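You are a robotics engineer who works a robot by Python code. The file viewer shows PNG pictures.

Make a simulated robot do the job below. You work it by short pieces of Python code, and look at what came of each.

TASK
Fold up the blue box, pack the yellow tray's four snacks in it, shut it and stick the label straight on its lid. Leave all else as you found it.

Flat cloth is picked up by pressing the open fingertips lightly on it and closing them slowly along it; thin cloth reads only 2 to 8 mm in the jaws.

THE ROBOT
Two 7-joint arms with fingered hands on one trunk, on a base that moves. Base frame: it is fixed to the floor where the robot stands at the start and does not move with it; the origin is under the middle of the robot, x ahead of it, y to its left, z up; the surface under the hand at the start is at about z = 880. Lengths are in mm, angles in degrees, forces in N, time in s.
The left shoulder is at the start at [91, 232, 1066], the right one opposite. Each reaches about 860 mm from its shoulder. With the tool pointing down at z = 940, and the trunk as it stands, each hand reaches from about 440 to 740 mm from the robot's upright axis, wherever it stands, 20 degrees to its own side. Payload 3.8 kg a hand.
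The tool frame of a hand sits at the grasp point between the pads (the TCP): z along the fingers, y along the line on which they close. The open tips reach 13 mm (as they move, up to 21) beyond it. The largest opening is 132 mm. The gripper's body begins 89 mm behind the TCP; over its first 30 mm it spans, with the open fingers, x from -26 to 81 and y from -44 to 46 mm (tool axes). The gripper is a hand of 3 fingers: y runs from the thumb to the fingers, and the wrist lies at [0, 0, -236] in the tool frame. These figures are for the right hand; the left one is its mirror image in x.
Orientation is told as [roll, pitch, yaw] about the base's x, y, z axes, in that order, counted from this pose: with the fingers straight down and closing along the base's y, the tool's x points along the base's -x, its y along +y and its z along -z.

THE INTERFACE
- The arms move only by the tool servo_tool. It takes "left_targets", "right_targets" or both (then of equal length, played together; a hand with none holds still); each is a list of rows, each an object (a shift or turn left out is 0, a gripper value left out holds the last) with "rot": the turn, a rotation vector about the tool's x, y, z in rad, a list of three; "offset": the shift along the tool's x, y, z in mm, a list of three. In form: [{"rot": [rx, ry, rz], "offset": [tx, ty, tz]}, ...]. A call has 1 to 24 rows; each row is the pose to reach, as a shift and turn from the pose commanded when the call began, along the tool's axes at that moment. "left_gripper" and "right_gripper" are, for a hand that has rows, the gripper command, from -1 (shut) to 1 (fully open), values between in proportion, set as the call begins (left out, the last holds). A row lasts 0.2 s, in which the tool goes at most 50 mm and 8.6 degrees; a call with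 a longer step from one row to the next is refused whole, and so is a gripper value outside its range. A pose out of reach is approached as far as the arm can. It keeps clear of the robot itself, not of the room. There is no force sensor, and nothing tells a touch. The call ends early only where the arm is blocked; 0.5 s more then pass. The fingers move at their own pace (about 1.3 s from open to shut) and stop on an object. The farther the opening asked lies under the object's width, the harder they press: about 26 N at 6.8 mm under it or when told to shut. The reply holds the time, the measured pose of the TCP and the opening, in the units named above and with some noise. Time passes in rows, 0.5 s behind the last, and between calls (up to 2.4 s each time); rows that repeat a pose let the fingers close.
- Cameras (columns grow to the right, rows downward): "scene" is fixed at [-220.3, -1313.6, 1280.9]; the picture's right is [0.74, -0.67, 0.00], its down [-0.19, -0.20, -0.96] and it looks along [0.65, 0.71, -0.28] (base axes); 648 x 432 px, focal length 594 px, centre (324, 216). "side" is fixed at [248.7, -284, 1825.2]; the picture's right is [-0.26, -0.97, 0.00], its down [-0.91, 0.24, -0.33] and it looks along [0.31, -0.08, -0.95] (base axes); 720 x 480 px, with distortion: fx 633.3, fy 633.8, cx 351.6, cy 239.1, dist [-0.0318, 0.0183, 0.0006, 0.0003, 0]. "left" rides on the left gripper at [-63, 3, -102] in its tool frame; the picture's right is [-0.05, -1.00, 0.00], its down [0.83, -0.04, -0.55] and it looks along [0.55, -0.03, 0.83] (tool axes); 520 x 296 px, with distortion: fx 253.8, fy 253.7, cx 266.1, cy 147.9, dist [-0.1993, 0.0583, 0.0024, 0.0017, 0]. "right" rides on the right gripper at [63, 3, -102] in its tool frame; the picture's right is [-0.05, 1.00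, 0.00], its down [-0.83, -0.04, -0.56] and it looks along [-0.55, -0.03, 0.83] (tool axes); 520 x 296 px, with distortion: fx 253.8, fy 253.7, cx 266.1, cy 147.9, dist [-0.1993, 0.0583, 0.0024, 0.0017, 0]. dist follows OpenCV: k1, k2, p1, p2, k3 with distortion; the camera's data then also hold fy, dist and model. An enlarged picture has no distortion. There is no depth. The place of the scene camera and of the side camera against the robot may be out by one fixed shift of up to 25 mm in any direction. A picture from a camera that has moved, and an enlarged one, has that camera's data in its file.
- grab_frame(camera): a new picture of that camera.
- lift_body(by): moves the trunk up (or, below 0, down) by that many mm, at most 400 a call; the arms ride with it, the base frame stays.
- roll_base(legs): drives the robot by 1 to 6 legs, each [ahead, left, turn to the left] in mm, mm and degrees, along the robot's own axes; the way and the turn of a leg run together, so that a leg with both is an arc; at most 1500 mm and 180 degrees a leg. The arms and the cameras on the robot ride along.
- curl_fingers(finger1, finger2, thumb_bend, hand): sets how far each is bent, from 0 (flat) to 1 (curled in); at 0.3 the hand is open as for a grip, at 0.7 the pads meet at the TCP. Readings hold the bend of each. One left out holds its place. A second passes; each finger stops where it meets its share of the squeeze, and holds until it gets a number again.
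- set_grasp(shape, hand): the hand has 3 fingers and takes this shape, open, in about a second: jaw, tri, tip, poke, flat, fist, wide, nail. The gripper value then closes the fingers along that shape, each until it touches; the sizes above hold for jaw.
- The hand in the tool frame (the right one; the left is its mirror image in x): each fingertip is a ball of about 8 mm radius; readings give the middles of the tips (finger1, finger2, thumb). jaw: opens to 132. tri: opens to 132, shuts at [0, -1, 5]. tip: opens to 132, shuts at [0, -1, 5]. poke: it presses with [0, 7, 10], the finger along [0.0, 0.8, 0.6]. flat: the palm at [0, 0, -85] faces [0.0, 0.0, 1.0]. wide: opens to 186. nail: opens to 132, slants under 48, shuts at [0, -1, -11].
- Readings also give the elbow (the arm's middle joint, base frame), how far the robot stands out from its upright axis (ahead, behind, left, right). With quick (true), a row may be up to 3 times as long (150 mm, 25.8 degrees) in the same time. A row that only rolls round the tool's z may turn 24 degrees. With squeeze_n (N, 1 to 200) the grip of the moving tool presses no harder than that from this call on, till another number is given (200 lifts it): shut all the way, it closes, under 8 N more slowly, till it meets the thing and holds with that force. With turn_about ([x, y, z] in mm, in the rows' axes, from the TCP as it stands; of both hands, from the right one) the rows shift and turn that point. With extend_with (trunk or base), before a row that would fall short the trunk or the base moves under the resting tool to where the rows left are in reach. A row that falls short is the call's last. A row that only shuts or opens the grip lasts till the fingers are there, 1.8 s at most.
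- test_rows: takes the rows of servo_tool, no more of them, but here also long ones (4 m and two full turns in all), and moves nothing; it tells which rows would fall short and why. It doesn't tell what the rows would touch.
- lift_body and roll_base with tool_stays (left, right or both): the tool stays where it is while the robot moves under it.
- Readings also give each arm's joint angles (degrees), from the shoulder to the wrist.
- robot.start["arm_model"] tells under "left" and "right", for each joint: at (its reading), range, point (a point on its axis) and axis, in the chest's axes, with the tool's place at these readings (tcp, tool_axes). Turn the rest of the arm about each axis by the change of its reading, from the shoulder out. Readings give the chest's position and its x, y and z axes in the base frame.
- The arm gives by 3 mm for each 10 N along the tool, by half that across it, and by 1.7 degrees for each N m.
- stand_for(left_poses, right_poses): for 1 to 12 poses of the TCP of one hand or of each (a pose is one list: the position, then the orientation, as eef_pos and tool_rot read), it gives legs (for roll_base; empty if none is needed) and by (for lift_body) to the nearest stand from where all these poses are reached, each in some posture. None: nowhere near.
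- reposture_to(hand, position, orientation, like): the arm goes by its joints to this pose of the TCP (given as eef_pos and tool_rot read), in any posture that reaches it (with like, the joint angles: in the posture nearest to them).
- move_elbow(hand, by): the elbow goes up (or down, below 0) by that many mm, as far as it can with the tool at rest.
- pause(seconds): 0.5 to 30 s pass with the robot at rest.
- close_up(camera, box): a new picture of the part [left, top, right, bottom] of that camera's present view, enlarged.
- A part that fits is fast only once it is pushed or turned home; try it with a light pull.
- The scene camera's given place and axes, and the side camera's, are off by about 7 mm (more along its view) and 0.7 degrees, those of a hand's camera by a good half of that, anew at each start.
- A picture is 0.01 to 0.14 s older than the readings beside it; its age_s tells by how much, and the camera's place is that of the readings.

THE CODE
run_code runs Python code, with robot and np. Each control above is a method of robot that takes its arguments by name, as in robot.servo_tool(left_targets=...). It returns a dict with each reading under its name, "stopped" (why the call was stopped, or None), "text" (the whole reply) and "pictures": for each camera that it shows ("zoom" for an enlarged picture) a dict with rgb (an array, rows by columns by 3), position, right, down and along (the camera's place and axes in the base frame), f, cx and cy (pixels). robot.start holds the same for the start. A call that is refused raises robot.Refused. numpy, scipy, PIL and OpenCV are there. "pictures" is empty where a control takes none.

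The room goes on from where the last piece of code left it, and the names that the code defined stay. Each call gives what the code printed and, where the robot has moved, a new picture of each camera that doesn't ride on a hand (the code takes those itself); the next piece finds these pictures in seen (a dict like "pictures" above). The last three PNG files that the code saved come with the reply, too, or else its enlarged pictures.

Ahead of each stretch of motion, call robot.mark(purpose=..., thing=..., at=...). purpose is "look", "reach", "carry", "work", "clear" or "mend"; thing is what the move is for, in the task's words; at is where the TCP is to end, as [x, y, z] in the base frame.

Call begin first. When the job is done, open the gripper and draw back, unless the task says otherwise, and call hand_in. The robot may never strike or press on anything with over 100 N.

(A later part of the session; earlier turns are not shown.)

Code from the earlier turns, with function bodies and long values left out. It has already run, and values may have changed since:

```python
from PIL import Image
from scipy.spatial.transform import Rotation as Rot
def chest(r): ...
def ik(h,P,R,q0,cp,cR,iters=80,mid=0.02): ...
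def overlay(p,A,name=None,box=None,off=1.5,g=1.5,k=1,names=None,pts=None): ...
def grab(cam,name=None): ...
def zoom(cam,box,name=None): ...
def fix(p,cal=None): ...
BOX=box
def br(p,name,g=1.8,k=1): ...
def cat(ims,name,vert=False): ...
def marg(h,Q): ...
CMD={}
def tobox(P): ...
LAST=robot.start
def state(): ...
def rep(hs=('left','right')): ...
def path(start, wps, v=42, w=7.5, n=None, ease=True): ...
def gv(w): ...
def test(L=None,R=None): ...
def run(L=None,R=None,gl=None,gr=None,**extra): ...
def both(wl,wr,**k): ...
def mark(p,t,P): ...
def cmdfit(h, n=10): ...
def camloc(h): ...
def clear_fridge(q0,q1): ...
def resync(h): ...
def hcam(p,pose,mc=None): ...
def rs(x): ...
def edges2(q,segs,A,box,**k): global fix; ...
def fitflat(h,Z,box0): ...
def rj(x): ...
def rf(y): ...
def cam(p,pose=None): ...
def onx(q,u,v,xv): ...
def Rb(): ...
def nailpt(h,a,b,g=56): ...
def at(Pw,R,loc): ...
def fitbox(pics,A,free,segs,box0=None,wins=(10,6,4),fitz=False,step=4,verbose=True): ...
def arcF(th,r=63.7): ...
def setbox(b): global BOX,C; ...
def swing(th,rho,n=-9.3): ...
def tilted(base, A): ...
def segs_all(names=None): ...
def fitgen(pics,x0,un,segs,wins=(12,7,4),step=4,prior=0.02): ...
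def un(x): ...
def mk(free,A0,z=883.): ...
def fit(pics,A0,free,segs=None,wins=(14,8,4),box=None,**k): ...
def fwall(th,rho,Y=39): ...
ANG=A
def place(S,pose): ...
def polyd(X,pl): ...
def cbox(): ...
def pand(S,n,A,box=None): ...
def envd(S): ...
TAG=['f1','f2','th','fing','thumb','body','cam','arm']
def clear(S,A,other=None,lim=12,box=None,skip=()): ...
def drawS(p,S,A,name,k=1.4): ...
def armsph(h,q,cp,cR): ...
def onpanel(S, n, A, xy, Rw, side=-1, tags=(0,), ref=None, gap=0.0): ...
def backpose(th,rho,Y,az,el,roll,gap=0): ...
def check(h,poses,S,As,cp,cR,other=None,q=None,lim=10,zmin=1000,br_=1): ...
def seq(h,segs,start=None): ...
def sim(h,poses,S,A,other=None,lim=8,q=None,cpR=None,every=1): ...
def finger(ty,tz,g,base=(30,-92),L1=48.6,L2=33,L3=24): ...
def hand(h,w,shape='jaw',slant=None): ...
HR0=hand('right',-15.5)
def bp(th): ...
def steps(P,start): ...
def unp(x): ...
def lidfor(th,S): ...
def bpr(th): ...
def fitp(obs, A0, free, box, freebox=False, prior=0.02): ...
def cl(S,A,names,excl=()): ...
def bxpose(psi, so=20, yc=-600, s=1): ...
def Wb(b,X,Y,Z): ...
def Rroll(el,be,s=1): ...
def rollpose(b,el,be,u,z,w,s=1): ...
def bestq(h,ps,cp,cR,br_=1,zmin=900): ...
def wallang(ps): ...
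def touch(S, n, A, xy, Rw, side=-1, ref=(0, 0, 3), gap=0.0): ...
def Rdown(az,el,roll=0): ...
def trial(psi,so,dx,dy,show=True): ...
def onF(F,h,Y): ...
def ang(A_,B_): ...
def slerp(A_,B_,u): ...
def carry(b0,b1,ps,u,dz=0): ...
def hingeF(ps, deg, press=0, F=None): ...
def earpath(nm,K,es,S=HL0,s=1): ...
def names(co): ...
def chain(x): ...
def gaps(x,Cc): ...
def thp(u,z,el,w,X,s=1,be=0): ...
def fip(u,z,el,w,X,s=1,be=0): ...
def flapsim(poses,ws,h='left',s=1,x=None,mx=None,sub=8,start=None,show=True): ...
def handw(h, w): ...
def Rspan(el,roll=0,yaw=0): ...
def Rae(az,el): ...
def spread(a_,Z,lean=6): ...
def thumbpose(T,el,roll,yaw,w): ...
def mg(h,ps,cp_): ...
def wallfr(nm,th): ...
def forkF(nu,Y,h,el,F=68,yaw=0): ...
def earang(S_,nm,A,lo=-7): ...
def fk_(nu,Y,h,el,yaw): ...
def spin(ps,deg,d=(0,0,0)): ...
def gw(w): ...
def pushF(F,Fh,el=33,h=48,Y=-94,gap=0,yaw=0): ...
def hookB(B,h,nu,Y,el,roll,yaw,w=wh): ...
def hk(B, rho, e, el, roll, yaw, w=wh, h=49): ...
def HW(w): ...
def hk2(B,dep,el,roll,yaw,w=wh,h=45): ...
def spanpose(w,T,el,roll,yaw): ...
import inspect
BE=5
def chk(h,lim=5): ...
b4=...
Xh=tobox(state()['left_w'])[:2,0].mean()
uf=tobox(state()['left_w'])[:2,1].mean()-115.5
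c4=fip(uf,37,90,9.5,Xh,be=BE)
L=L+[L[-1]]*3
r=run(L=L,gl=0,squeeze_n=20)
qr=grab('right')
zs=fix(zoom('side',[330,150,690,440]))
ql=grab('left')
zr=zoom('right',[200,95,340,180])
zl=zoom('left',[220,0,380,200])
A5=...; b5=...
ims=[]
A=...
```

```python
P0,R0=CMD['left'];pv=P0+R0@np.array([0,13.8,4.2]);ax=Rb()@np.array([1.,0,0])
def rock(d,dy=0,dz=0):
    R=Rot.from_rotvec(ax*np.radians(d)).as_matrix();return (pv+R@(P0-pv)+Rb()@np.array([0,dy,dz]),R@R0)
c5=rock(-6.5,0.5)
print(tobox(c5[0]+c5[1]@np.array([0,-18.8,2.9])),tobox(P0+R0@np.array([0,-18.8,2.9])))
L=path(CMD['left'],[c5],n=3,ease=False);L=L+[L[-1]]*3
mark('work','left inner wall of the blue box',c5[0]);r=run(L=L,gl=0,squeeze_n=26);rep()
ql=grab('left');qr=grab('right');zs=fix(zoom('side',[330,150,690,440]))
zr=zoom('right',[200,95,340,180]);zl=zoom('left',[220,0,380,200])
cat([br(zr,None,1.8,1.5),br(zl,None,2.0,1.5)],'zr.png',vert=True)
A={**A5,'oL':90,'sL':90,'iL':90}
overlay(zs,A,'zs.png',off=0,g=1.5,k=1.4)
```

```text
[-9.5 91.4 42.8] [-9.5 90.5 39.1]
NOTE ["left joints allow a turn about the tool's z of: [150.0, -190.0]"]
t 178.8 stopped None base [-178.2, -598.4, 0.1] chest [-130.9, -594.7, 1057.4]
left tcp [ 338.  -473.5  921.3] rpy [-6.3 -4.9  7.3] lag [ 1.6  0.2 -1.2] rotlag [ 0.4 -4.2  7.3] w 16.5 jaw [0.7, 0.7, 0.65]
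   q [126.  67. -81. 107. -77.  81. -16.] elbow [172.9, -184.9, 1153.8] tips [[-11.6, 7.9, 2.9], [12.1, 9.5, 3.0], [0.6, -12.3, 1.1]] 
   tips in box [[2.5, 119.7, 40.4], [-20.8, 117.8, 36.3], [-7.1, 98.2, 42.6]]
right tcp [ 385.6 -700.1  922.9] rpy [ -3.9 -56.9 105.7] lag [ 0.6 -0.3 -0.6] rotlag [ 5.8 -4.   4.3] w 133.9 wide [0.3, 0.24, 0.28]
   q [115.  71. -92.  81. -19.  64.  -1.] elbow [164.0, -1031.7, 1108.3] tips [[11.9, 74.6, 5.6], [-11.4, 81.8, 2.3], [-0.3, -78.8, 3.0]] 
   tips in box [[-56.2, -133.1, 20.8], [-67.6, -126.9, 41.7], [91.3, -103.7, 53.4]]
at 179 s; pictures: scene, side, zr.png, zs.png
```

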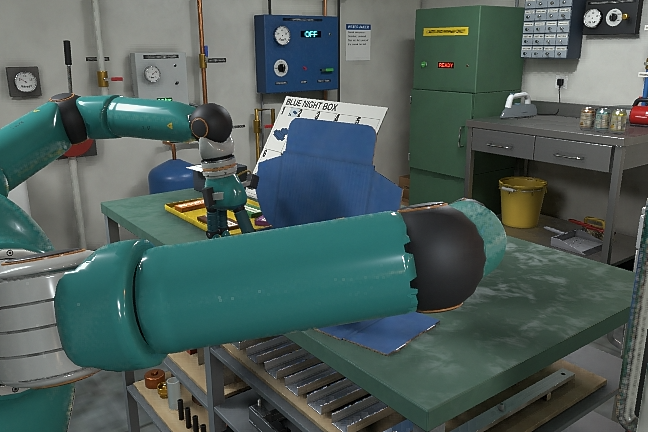

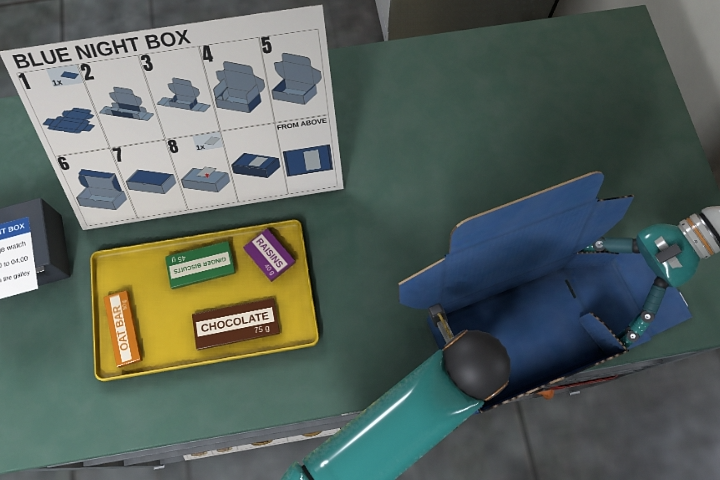

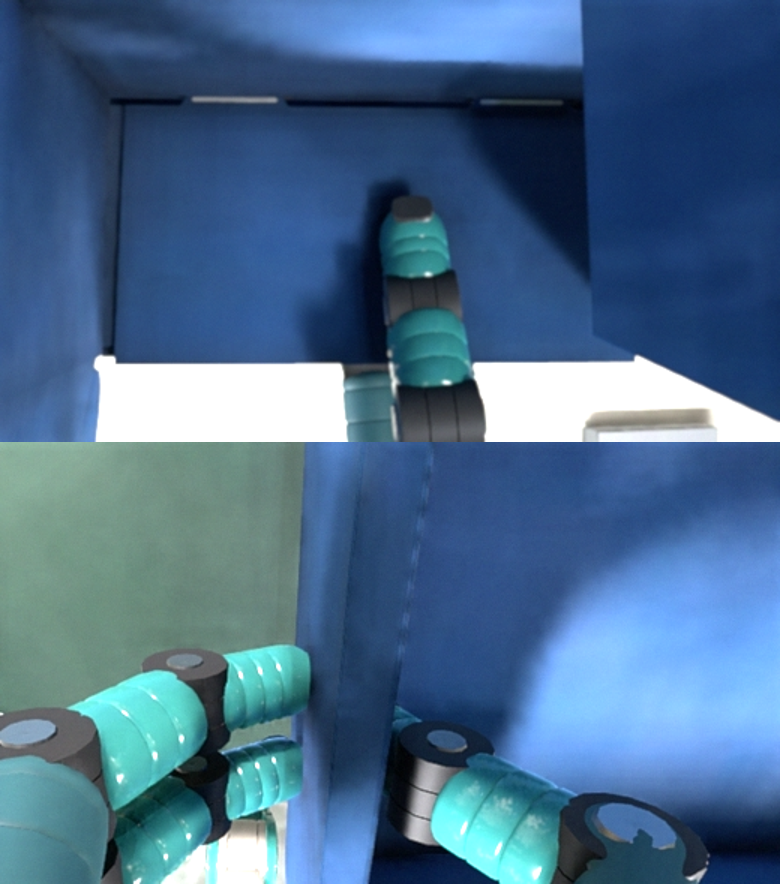

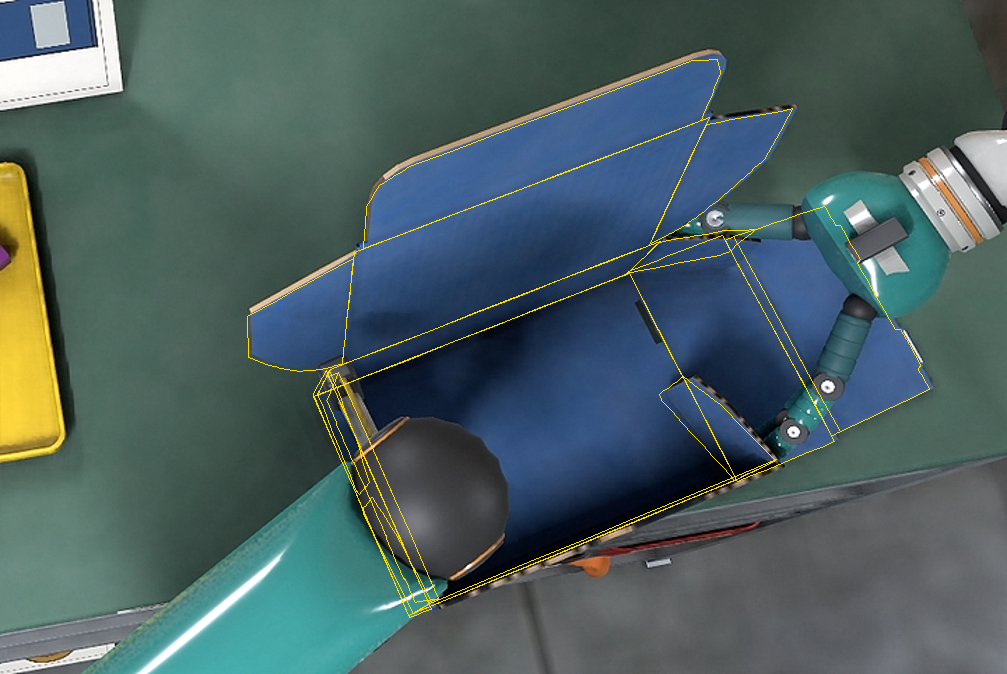

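```python
Pk,Rk=P0.copy(),R0.copy()
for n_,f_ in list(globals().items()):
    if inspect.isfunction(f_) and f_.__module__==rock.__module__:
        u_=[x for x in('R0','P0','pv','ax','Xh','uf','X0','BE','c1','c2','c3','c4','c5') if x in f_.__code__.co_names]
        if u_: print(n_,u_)
R0=np.diag([-1.,1,-1]);rep()
def rock(d,dy=0,dz=0):
    R=Rot.from_rotvec(Rb()@np.array([1.,0,0])*np.radians(d)).as_matrix();return (pv+R@(Pk-pv)+Rb()@np.array([0,dy,dz]),R@Rk)
```

```text
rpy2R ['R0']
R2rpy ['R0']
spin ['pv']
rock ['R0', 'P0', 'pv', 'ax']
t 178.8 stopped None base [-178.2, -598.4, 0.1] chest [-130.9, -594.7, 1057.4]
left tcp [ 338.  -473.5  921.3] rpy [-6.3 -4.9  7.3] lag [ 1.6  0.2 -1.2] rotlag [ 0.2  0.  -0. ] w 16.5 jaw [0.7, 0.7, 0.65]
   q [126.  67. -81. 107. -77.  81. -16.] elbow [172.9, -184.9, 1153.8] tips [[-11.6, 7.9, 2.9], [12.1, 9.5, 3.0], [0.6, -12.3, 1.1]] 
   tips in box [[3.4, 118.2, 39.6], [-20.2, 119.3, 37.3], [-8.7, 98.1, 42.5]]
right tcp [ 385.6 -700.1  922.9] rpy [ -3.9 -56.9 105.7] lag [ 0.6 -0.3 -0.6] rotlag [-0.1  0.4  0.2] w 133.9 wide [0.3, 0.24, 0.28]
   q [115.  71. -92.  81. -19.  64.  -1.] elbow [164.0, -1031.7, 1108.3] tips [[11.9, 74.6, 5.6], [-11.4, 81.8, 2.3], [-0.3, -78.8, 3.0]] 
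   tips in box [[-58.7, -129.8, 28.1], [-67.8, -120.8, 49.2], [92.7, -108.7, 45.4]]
at 179 s; pictures: none, as the robot has not moved
```

```python
c6=rock(3.5,1.5,-0.5)
L=path(CMD['left'],[c6],n=3,ease=False);L=L+[L[-1]]
mark('work','left inner wall of the blue box',c6[0]);r=run(L=L);rep();print([l for l in r['text'].split('\n') if 'click' in l.lower()])
ql=grab('left');qr=grab('right');zs=fix(zoom('side',[330,150,690,440]))
zr=zoom('right',[200,95,340,180]);zl=zoom('left',[220,0,380,200])
cat([br(zr,None,1.8,1.5),br(zl,None,2.0,1.5)],'zr.png',vert=True)
overlay(zs,A,'zs.png',off=0,g=1.5,k=1.4)
```

```text
NOTE ["left joints allow a turn about the tool's z of: [160.0, -190.0]"]
t 179.7 stopped None base [-178.2, -598.4, 0.1] chest [-131.0, -594.9, 1057.5]
left tcp [ 335.6 -474.   921.4] rpy [ 3.1 -5.2  6.4] lag [-0.8 -0.5  1.8] rotlag [-0.4 -0.2 -0.1] w 13.4 jaw [0.7, 0.7, 0.66]
   q [129.  60. -84. 103. -79.  89. -13.] elbow [186.6, -217.7, 1163.8] tips [[-12.1, 8.5, 3.9], [12.1, 9.5, 3.0], [0.6, -12.3, 1.1]] 
   tips in box [[1.6, 119.0, 40.1], [-22.6, 119.8, 38.8], [-11.1, 98.0, 40.6]]
right tcp [ 385.5 -700.   922.8] rpy [ -4.1 -56.9 105.9] lag [ 0.5 -0.2 -0.7] rotlag [-0.1  0.3  0.2] w 133.9 wide [0.3, 0.24, 0.28]
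   q [115.  71. -92.  81. -19.  64.  -1.] elbow [164.0, -1031.7, 1108.3] tips [[11.9, 74.6, 5.6], [-11.4, 81.8, 2.3], [-0.3, -78.8, 3.0]] 
   tips in box [[-58.8, -129.7, 27.9], [-67.9, -120.7, 48.9], [92.6, -108.5, 45.5]]
[]
at 180 s; pictures: scene, side, zr.png, zs.png
```

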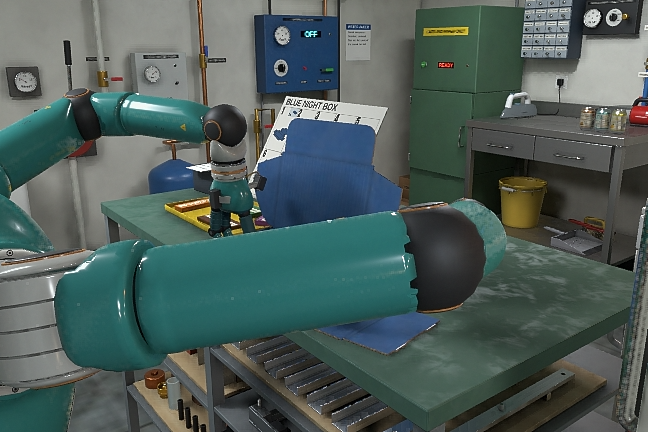

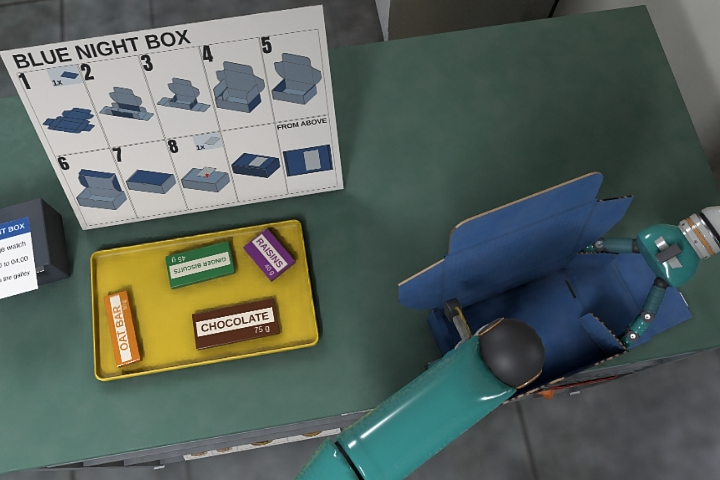

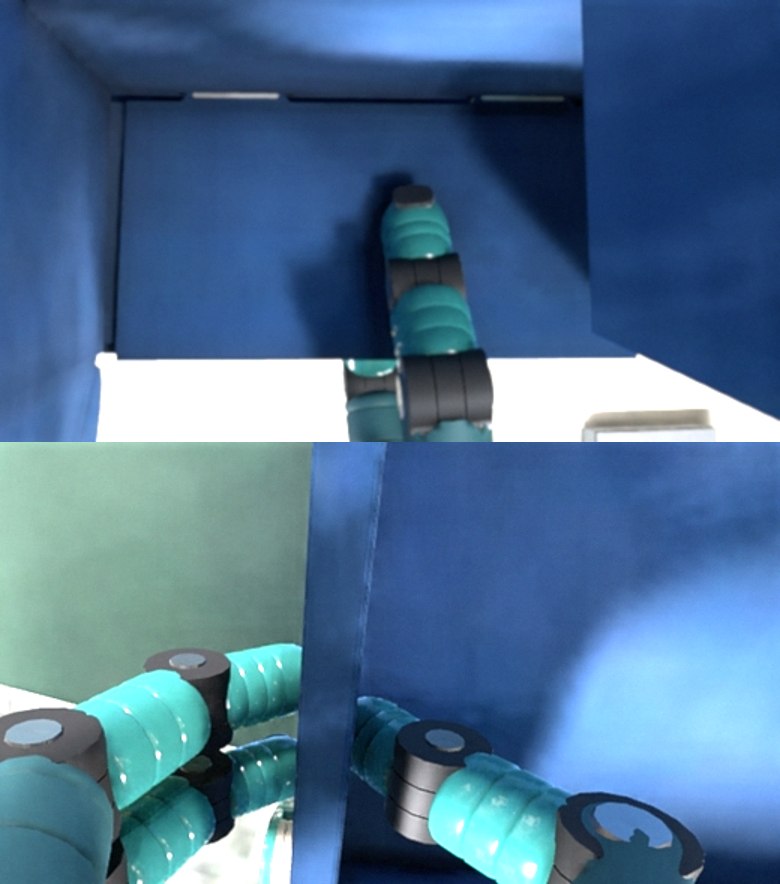

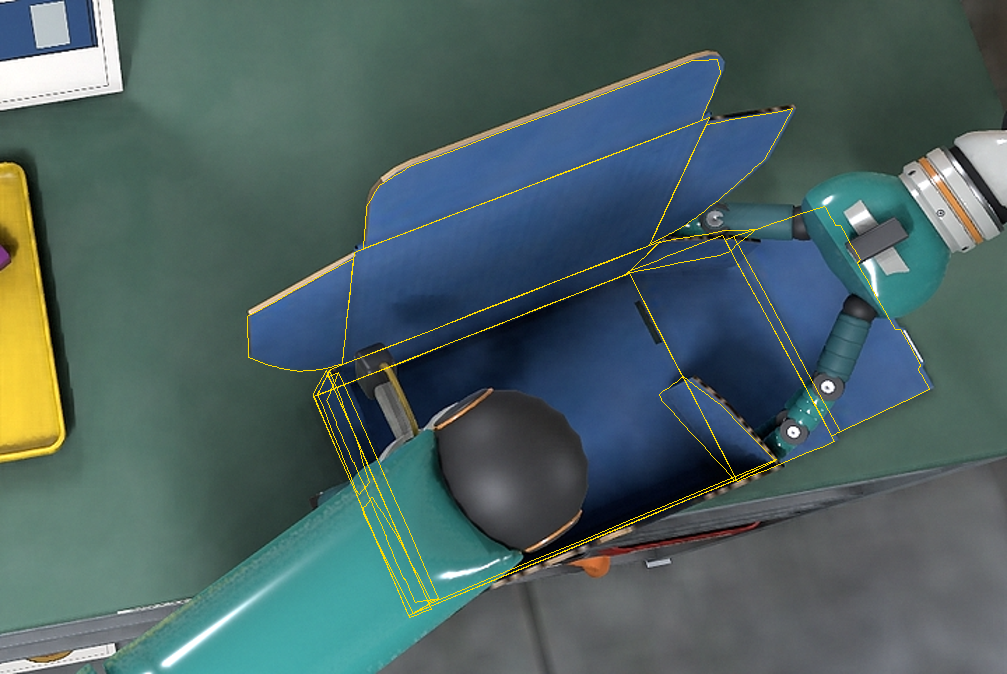

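```python
print(r['text'][-600:])
z1=zoom('right',[215,100,301,130]);z2=zoom('right',[210,140,296,175]);z3=zoom('right',[260,100,346,130])
cat([br(z1,None,2.2,2.6),br(z3,None,3.0,2.6),br(z2,None,1.6,2.6)],'zr.png',vert=True)
zi=zoom('side',[150,20,340,130]);br(zi,'zi.png',1.1,2)
```

```text
[-4.1, -56.9, 105.9]
right_grip_width: 133.9
right_shape: wide
right_bend: [0.3, 0.24, 0.28]
right_fingertips: [[11.9, 74.6, 5.6], [-11.4, 81.8, 2.3], [-0.3, -78.8, 3.0]]
right_joint angles: [114.9, 70.8, -91.6, 80.7, -19.0, 64.5, -1.1]
right_elbow: [164.0, -1031.7, 1108.3]
left joints allow a turn about the tool's z of: [160.0, -190.0]
trunk travel left (down, up): [-357.0, 124.0]
robot x, y, heading: [-178.2, -598.4, 0.1]
stands out: [649.0, 280.0, 441.0, 515.0]
chest position: [-131.0, -594.9, 1057.5]
chest axes: [[0.8801, 0.0025, -0.4749], [-0.0027, 1.0, 0.0002], [0.4749, 0.0011, 0.8801]]
at 180 s; pictures: zi.png
```

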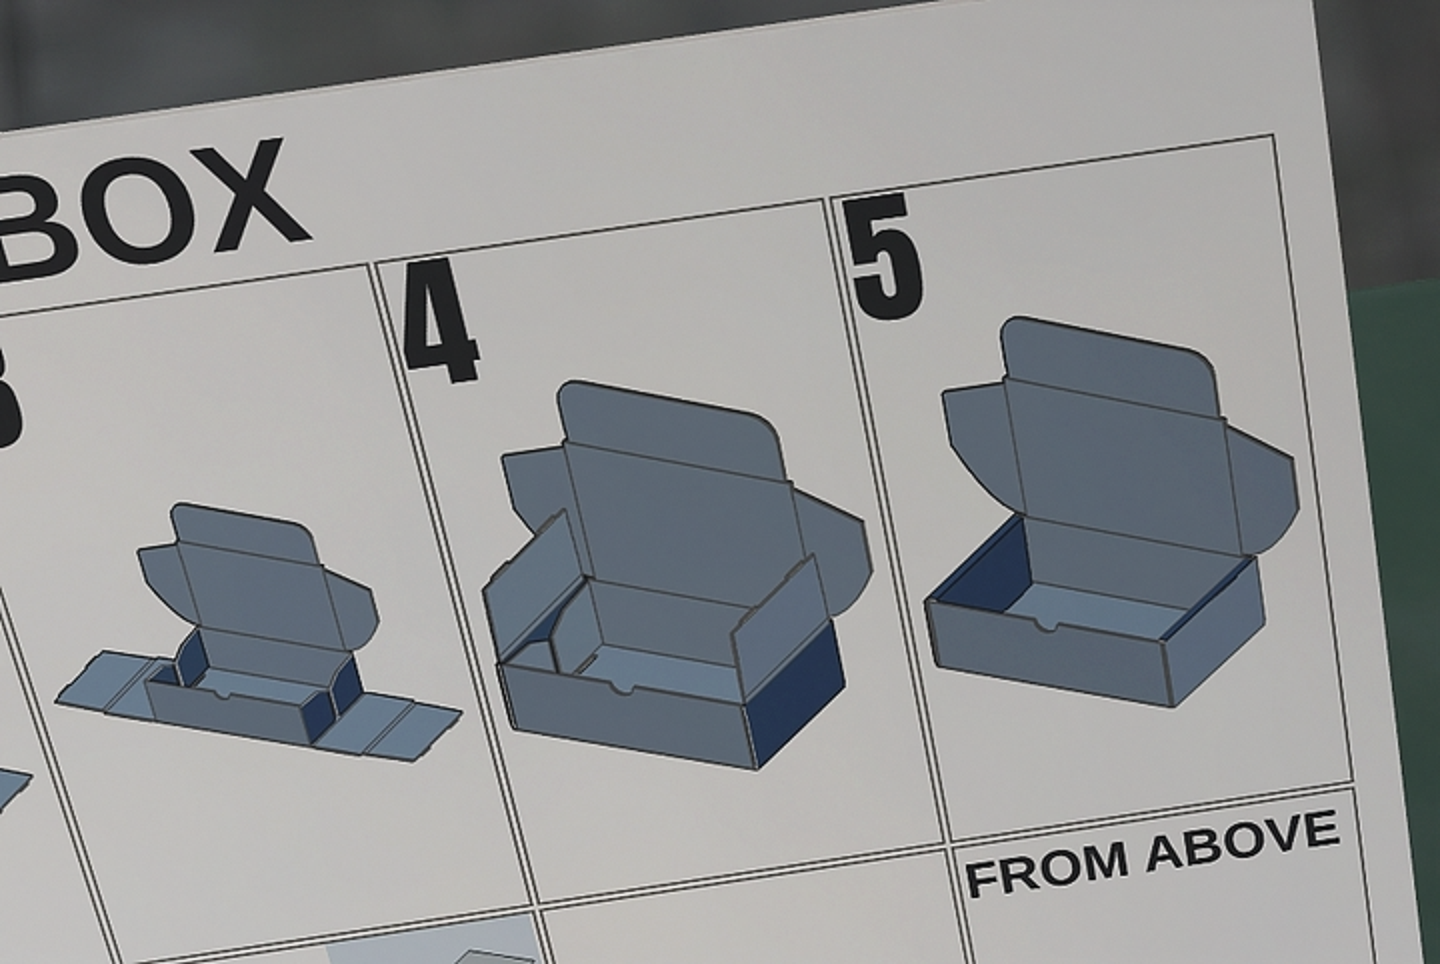

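```python
print(z1['rgb'].shape,z2['rgb'].shape)
cat([br(z1,None,2.2,2.0),br(z3,None,3.0,2.0)],'t1.png',vert=True);br(z2,'t2.png',1.6,2.0)
```

```text
(295, 520, 3) (295, 520, 3)
at 180 s; pictures: t1.png, t2.png
```

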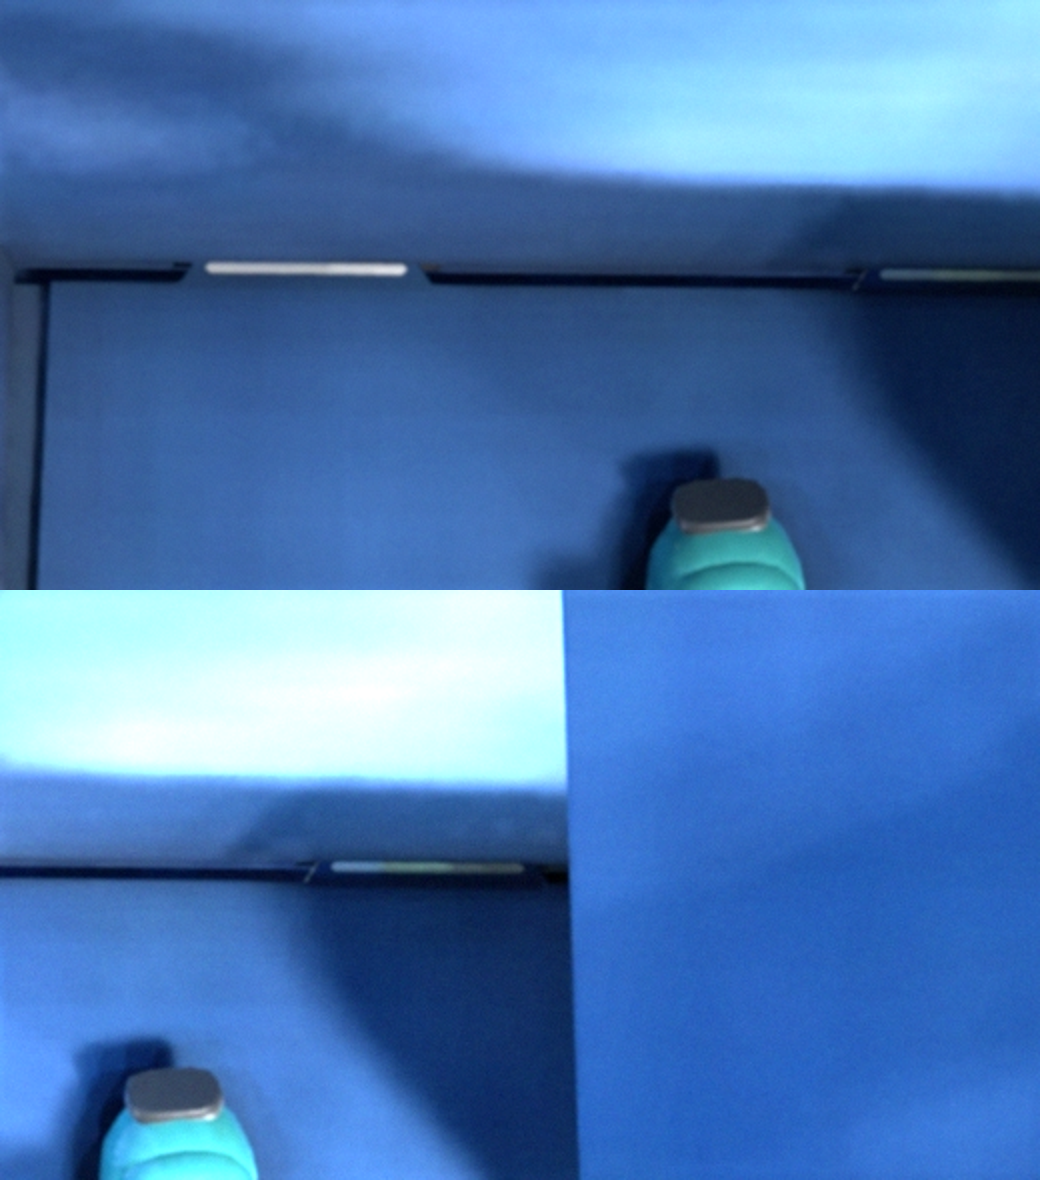

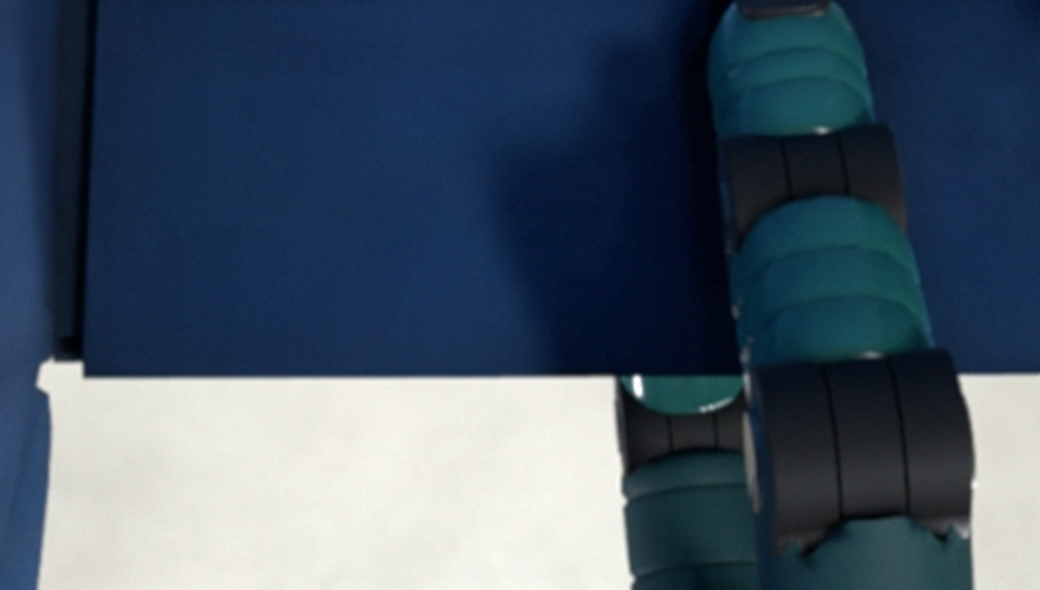

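```python
c7=rock(11,1.5,-4.5)
L=path(CMD['left'],[c7],n=3,ease=False);test(L=L)
mark('work','left inner wall of the blue box',c7[0]);r=run(L=L);rep()
z1b=zoom('right',[215,100,301,130]);z2b=zoom('right',[210,140,296,175])
cat([br(z1b,None,2.2,2.0),br(z2b,None,1.6,2.0)],'t1.png',vert=True)
```

```text
3 rows: every row is in reach
left fingertips at the last pose, as now bent (base frame): [[348.0, -464.0, 912.0], [324.0, -466.0, 911.0], [338.0, -486.0, 910.0]]
NOTE ["left joints allow a turn about the tool's z of: [160.0, -190.0]"]
t 180.7 stopped None base [-178.3, -598.4, 0.1] chest [-132.3, -595.5, 1058.8]
left tcp [ 336.5 -475.1  918.5] rpy [10.8 -5.2  5.9] lag [ 0.1 -1.3  4.7] rotlag [-0.2 -0.2  0.1] w 14.2 jaw [0.7, 0.7, 0.66]
   q [131.  55. -87. 100. -80.  94. -12.] elbow [200.1, -249.3, 1167.9] tips [[-12.1, 8.5, 3.9], [12.3, 9.1, 3.5], [-0.8, -10.8, 0.0]] 
   tips in box [[2.4, 118.1, 38.4], [-22.0, 118.7, 36.7], [-9.0, 98.4, 37.6]]
right tcp [ 384.7 -700.5  923. ] rpy [ -4.1 -56.9 105.9] lag [-0.3 -0.7 -0.5] rotlag [-0.1  0.3  0.2] w 133.8 wide [0.3, 0.24, 0.28]
   q [114.  70. -92.  80. -19.  64.  -1.] elbow [164.8, -1028.8, 1110.4] tips [[11.9, 74.6, 5.6], [-11.6, 80.1, 2.7], [-0.3, -78.8, 3.0]] 
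   tips in box [[-59.6, -130.1, 28.1], [-67.1, -120.5, 49.1], [91.8, -108.9, 45.7]]
at 181 s; pictures: scene, side, t1.png
```

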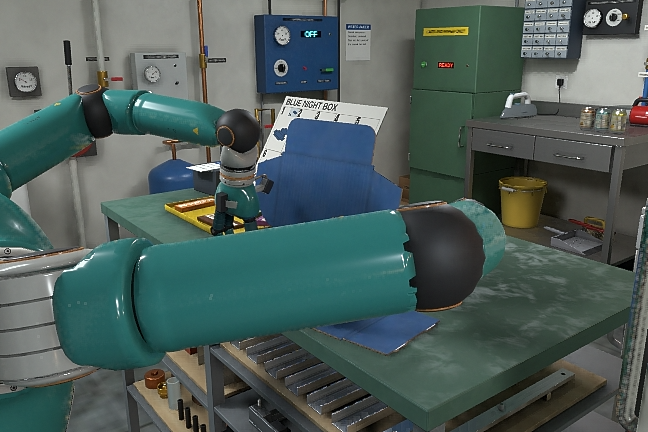

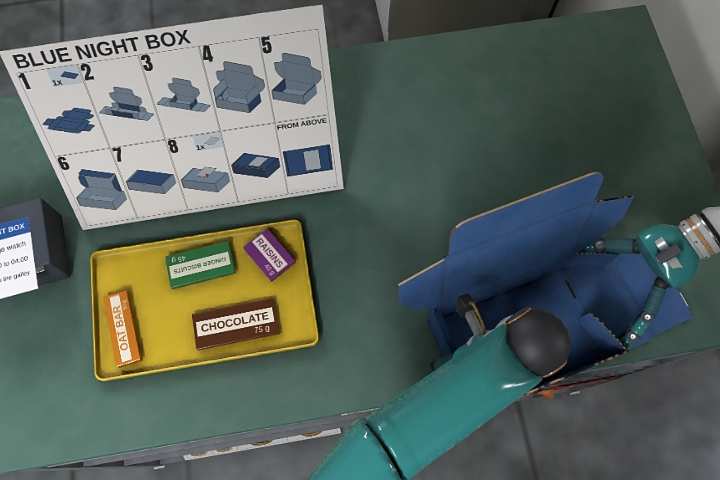

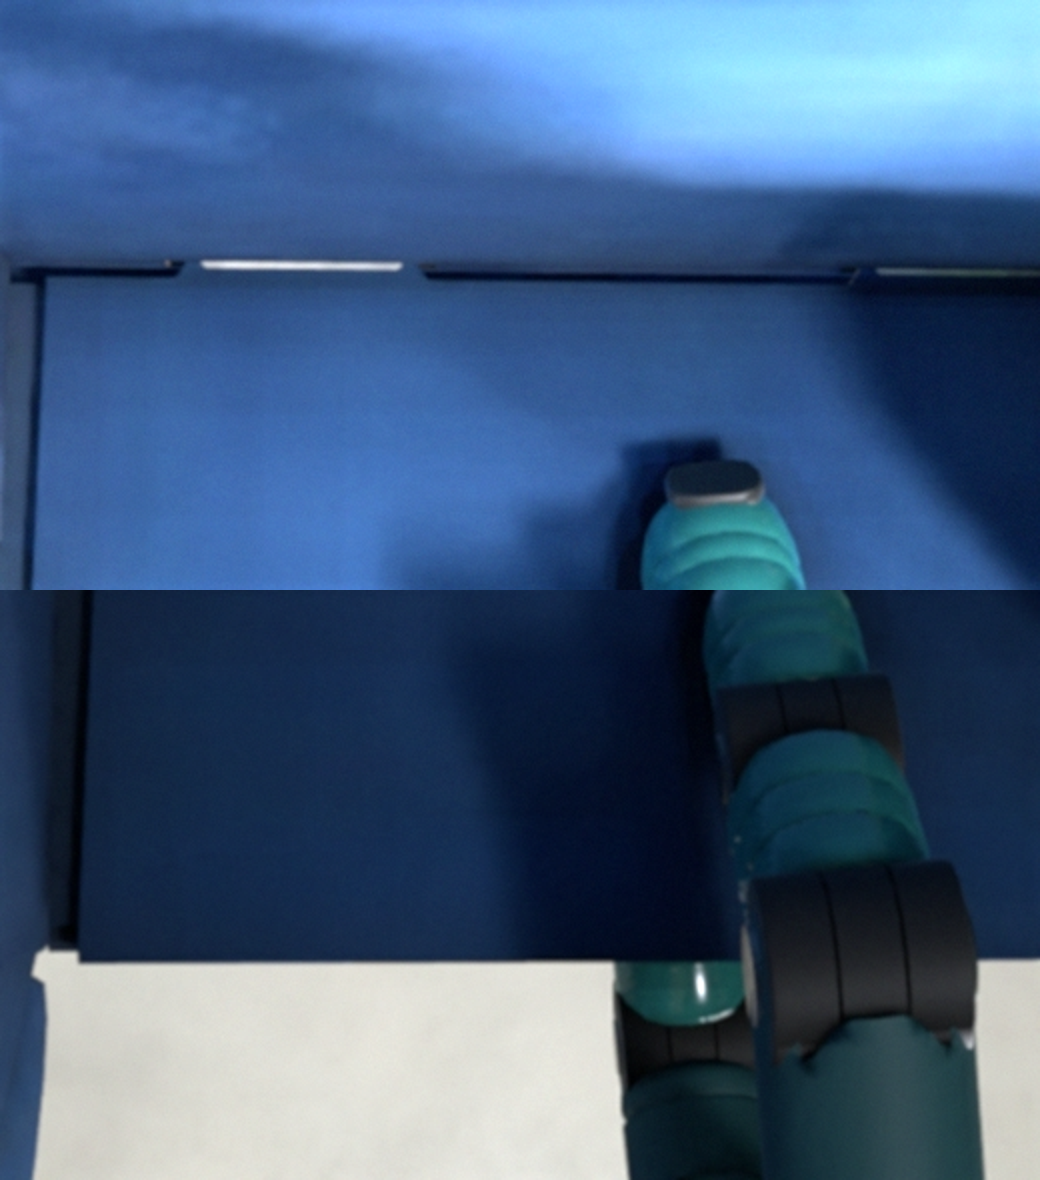

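```python
c8=rock(16,0.5,-10)
L=path(CMD['left'],[c8],n=3,ease=False);test(L=L)
mark('work','left inner wall of the blue box',c8[0]);r=run(L=L);rep()
z1c=zoom('right',[215,100,301,130]);z2c=zoom('right',[210,140,296,175])
def crp(z,g,box,k=3): return br(z,None,g,1).crop(box).resize(((box[2]-box[0])*k,(box[3]-box[1])*k),Image.BICUBIC)
cat([crp(z,2.2,(0,115,260,160),4) for z in(z1,z1b,z1c)]+[crp(z,1.6,(0,165,260,205),4) for z in(z2,z2b,z2c)],'t1.png',vert=True)
```

```text
3 rows: every row is in reach
left fingertips at the last pose, as now bent (base frame): [[348.0, -465.0, 906.0], [324.0, -467.0, 904.0], [338.0, -486.0, 904.0]]
NOTE ["left joints allow a turn about the tool's z of: [160.0, -200.0]"]
t 181.6 stopped None base [-178.2, -598.4, 0.0] chest [-132.3, -595.8, 1058.8]
left tcp [ 337.5 -477.   917.9] rpy [15.9 -5.6  5.5] lag [ 1.  -2.1 10.9] rotlag [-0.1 -0.6  0.1] w 15.3 jaw [0.68, 0.69, 0.66]
   q [132.  51. -89.  98. -81.  97. -11.] elbow [205.6, -266.8, 1172.8] tips [[-12.3, 12.5, 4.0], [11.5, 11.4, 3.7], [0.1, -7.6, -1.2]] 
   tips in box [[3.3, 120.0, 39.7], [-20.4, 119.1, 37.3], [-9.3, 99.4, 38.0]]
right tcp [ 384.5 -700.5  923. ] rpy [ -4.1 -56.9 105.9] lag [-0.5 -0.7 -0.5] rotlag [-0.1  0.3  0.2] w 133.8 wide [0.3, 0.24, 0.28]
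   q [114.  70. -92.  80. -19.  64.  -1.] elbow [164.8, -1028.8, 1110.4] tips [[11.9, 74.6, 5.6], [-11.6, 80.1, 2.7], [-0.3, -78.8, 3.0]] 
   tips in box [[-59.8, -130.1, 28.1], [-67.3, -120.5, 49.1], [91.6, -108.9, 45.7]]
at 182 s; pictures: scene, side, t1.png
```

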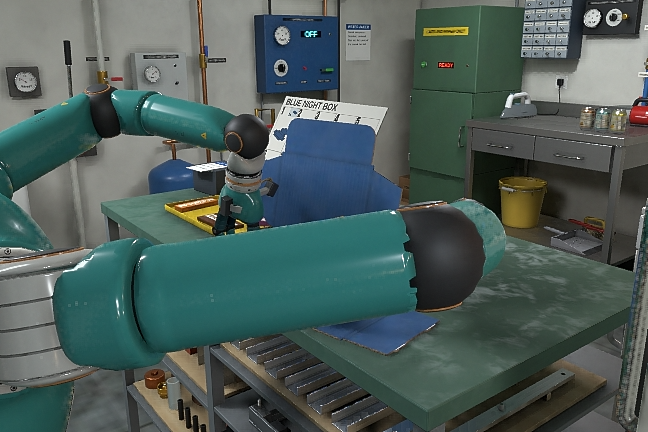

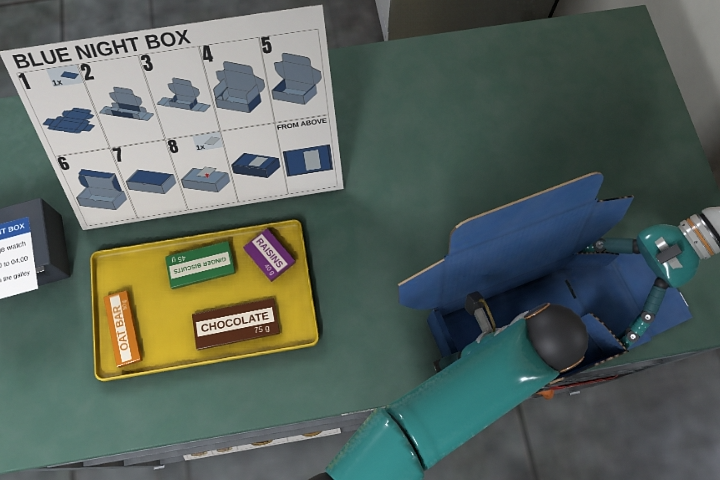

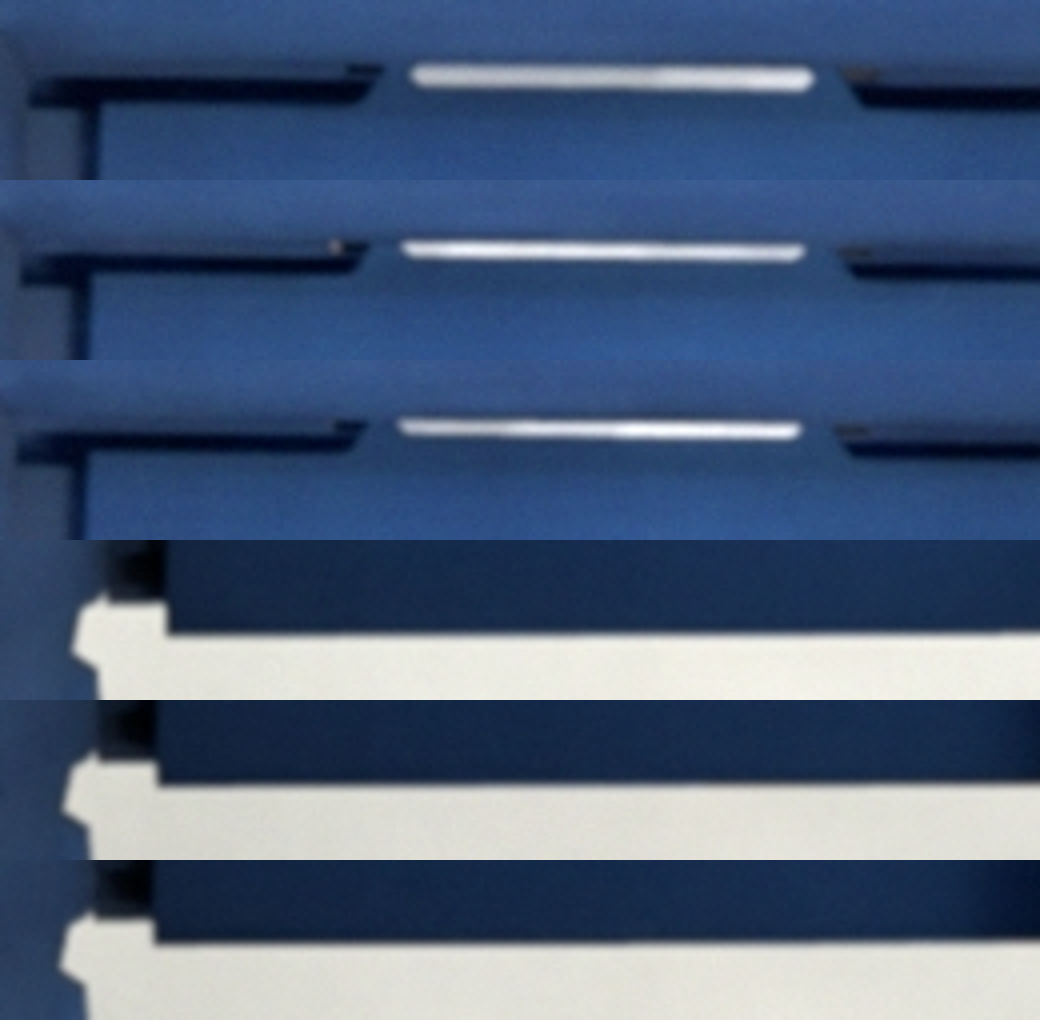

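```python
ANG.update(B=89.5,F=90,lid=-11,oL=90,sL=90,iL=90,eFL=90,eBL=90,eFR=90,eBR=15)
def earscore(e_,p,show=False):
    h_,rho,az,el,roll=p;A_={**ANG,'eBR':e_}
    ps=touch(HR0,'eBR',A_,(74+h_,-(113+rho)),Rdown(az,el,roll));S_=place(HR0,ps)
    d={n:pand(S_,n,A_).min() for n in('floor','B','lid','dR','eFR','F','oR','iR')};d['tab']=(S_[:,2]-S_[:,3]).min()-880
    de=pand(S_,'eBR',A_);lk=de[S_[:,4]>2].min()
    if show: print(e_,np.round(p),tobox(ps[0]).round(),{k:round(v,1) for k,v in d.items()},'links %.1f'%lk,TAG[int(S_[np.argmin(de),4])])
    return min(min(d.values()),14)+3*min(lk,2.5)
from scipy.optimize import minimize
KR=[]
for e_,p0 in((10,(48,54,98,28,14)),(45,(44,50,90,28,12)),(90,(38,46,79,30,10)),(130,(38,48,70,31,10)),(163,(38,48,62,32,12))):
    p0=np.array(p0,float)
    s=minimize(lambda p:-earscore(e_,p)+0.004*np.sum((p-p0)**2*[2,4,1,1,1]),p0,method='Nelder-Mead',options=dict(maxfev=250,initial_simplex=np.vstack([p0,p0+6*np.eye(5)])))
    earscore(e_,s.x,True);KR.append((e_,*s.x))
```

```text
10 [ 48.  54. 114.  30.   2.] [  85. -172.   51.] {'floor': np.float64(59.4), 'B': np.float64(45.6), 'lid': np.float64(59.2), 'dR': np.float64(29.7), 'eFR': np.float64(89.0), 'F': np.float64(150.1), 'oR': np.float64(32.1), 'iR': np.float64(32.0), 'tab': np.float64(31.8)} links 2.5 f2
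45 [44. 50. 90. 28. 12.] [  52. -164.   47.] {'floor': np.float64(50.8), 'B': np.float64(40.4), 'lid': np.float64(55.6), 'dR': np.float64(33.6), 'eFR': np.float64(56.2), 'F': np.float64(114.6), 'oR': np.float64(23.8), 'iR': np.float64(24.8), 'tab': np.float64(25.8)} links 2.8 f2
90 [38. 46. 79. 30. 10.] [  28. -130.   41.] {'floor': np.float64(28.8), 'B': np.float64(29.7), 'lid': np.float64(42.3), 'dR': np.float64(37.7), 'eFR': np.float64(15.7), 'F': np.float64(78.7), 'oR': np.float64(19.1), 'iR': np.float64(25.5), 'tab': np.float64(21.1)} links 5.7 f2
130 [38. 40. 85. 32.  1.] [  33. -103.   42.] {'floor': np.float64(22.8), 'B': np.float64(20.2), 'lid': np.float64(30.1), 'dR': np.float64(28.9), 'eFR': np.float64(14.0), 'F': np.float64(81.3), 'oR': np.float64(21.6), 'iR': np.float64(41.5), 'tab': np.float64(23.6)} links 4.8 f1
163 [37. 49. 81. 33.  8.] [ 41. -74.  41.] {'floor': np.float64(20.1), 'B': np.float64(12.2), 'lid': np.float64(19.7), 'dR': np.float64(12.6), 'eFR': np.float64(12.2), 'F': np.float64(79.1), 'oR': np.float64(23.6), 'iR': np.float64(55.7), 'tab': np.float64(22.1)} links 2.5 f1
at 182 s; pictures: none, as the robot has not moved
```

```python
KR=[(10,48,54,108,29,4),(45,44,50,94,28,8),(90,39,46,85,30,8),(130,38,45,82,32,6),(164,37,48,80,33,7)]
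bnow=dict(BOX)
def rollR(Xa=-42,ba=16):
    U=[thp(176,20,14,62,Xa-4,-1,ba),thp(172,-12,12,62,Xa-2,-1,ba),thp(158,-27,12,62,Xa,-1,ba),thp(128,-25,12,62,Xa,-1,ba),thp(123,0,12,62,Xa,-1,ba),thp(114,44,14,62,Xa+4,-1,ba-2),thp(92,83,17,62,Xa*0.6,-1,ba-5),
       thp(62,107,20,62,-14,-1,8),thp(34,117,22,62,-9,-1,6),thp(5,119,23,62,-8,-1,5),fip(10.5,45,25,62,-8,-1,5),fip(10,43,40,62,-8,-1,5),fip(10,42,55,62,-8,-1,5)]
    V=[fip(14,43,68,62,-8,-1,5),fip(14,41,82,44,-8,-1,5),fip(12,38,90,26,-8,-1,5),fip(8,37,84,9,-8,-1,5),fip(8,37,100,9,-8,-1,5)]
    return U,V
cp0,cR0=chest(LAST);base0=np.array(LAST['robot x, y, heading'][:2])
def follow(h,poses,q,cp,cR):
    out=[]
    for ps in poses:
        q,e,a,el=ik(h,*ps,q,cp,cR,iters=24,mid=0.01);out.append((q.copy(),max(e,a),el))
    return out
res={}
for psi in(-20,-30):
    bb=bxpose(psi,38,-600,s=-1);setbox(bb);print('psi',psi,bb)
    E,_=earpath('eBR',KR,[10,45,90,130,163],S=HR0,s=-1);U,V=rollR()
    for bx,by in((-178,-598),(-240,-598),(-178,-520),(-230,-520),(-280,-540),(-200,-460)):
        cp=cp0+[bx-base0[0],by-base0[1],0]
        F_=follow('right',E+E[-2:0:-1]+U+V,np.array(LAST['right_joint angles']),cp,cR0)
        Q=np.array([f[0] for f in F_]);print((bx,by),'err %.0f'%max(f[1] for f in F_),'marg',marg('right',Q).round().astype(int),'\n    q6',Q[:,5].round().astype(int))
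setbox(bnow)
```

```text
psi -20 {'c': array([ 354.7, -600. ,  883. ]), 'yaw': -20}
(-178, -598) err 14 marg [54 33 21 20 22 20 21 34  1  1  1  1  1  1  7 10 12 13 13 15 20 25 30 26 31 21] 
    q6 [61 37 20 18 20 20 22 39 44 46 44 37 37 34 25 18 16 17 18 39 60 74 85 89 83 94]
(-240, -598) err 0 marg [45 48 35 34 37 34 35 49  6  8 26 25 22 20 21 23 24 25 26 28 34 40 31 27 32 21] 
    q6 [70 43 26 22 22 24 28 46 40 37 27 19 17 17 18 21 24 24 24 40 59 72 84 88 83 94]
(-178, -520) err 0 marg [42 42 27 24 26 24 27 42 11  6  3  1  3 15 18 19 20 19 18 19 21 24 28 24 28 19] 
    q6 [73 49 30 25 24 26 30 49 56 58 56 51 50 45 39 35 32 28 24 38 59 76 87 91 85 96]
(-230, -520) err 0 marg [35 54 38 36 38 36 38 55 17 13 12 11 12 21 27 29 30 30 30 30 32 36 29 25 31 20] 
    q6 [80 53 34 30 28 30 35 55 53 54 51 45 45 43 38 35 33 32 31 44 61 75 86 90 84 95]
(-280, -540) err 0 marg [28 59 49 47 49 47 49 57 24 25 33 38 35 34 35 37 39 39 39 40 44 40 30 26 31 20] 
    q6 [87 56 37 32 31 34 39 58 45 44 38 31 29 29 31 34 36 37 36 47 62 75 85 89 84 95]
(-200, -460) err 0 marg [29 48 39 35 36 35 39 48 19 15 14 12 14 23 25 26 29 31 30 29 29 31 26 22 29 18] 
    q6 [86 60 41 34 32 34 41 61 65 67 64 59 58 55 51 47 44 40 36 43 61 77 89 93 86 97]
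psi -30 {'c': array([ 369.5, -600. ,  883. ]), 'yaw': -30}
(-178, -598) err 182 marg [41 21 11 12 16 13 12 22  1  1  1  1  1  1  1  1  1  2  4  8 14 12 11 10 11  8] 
    q6 [  46   21   12   23   29   26   18   23   15   17   14    5    3    2   -1   -2   -5   -9  -15  -32  -53  -71  -87  -94  -89 -101]
(-240, -598) err 29 marg [57 35 25 26 30 26 25 35  7 11 13 12  9  6  8  9 12 15 17  1  1 23 34 30 34 21] 
    q6 [53 27 11 16 22 21 17 30  5  8  7  0 -4 -6 -3 -1  0 -1 -4  2 19 52 74 85 81 94]
(-178, -520) err 23 marg [48 29 17 16 18 16 17 30  1  1  1  1  1  1  4  6  7  8 10 12 17 22 25 22 27 19] 
    q6 [58 34 16 16 20 17 16 34 43 46 51 48 44 31 22 18 15 12  9 38 65 81 90 93 86 96]
(-230, -520) err 18 marg [52 40 28 27 30 27 28 41  1  1  1  1  1  1 11 14 17 19 19 22 27 33 29 25 31 19] 
    q6 [63 37 20 18 20 20 21 38 44 49 48 43 41 33 23 18 16 14 15 36 58 74 86 90 84 96]
(-280, -540) err 9 marg [48 50 37 37 41 37 37 50  1  1  1 24 21 19 21 23 26 27 29 32 38 42 30 25 31 19] 
    q6 [67 39 22 20 21 22 24 42 41 41 33 12  9  9 11 14 17 19 20 39 58 73 85 90 84 96]
(-200, -460) err 8 marg [45 39 28 26 28 26 28 39  6  1  1  1  1 10 16 18 19 19 19 21 24 28 24 21 29 17] 
    q6 [70 45 26 21 22 22 26 45 55 59 58 53 51 43 36 31 28 25 20 34 61 79 91 94 86 98]
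at 182 s; pictures: none, as the robot has not moved
```

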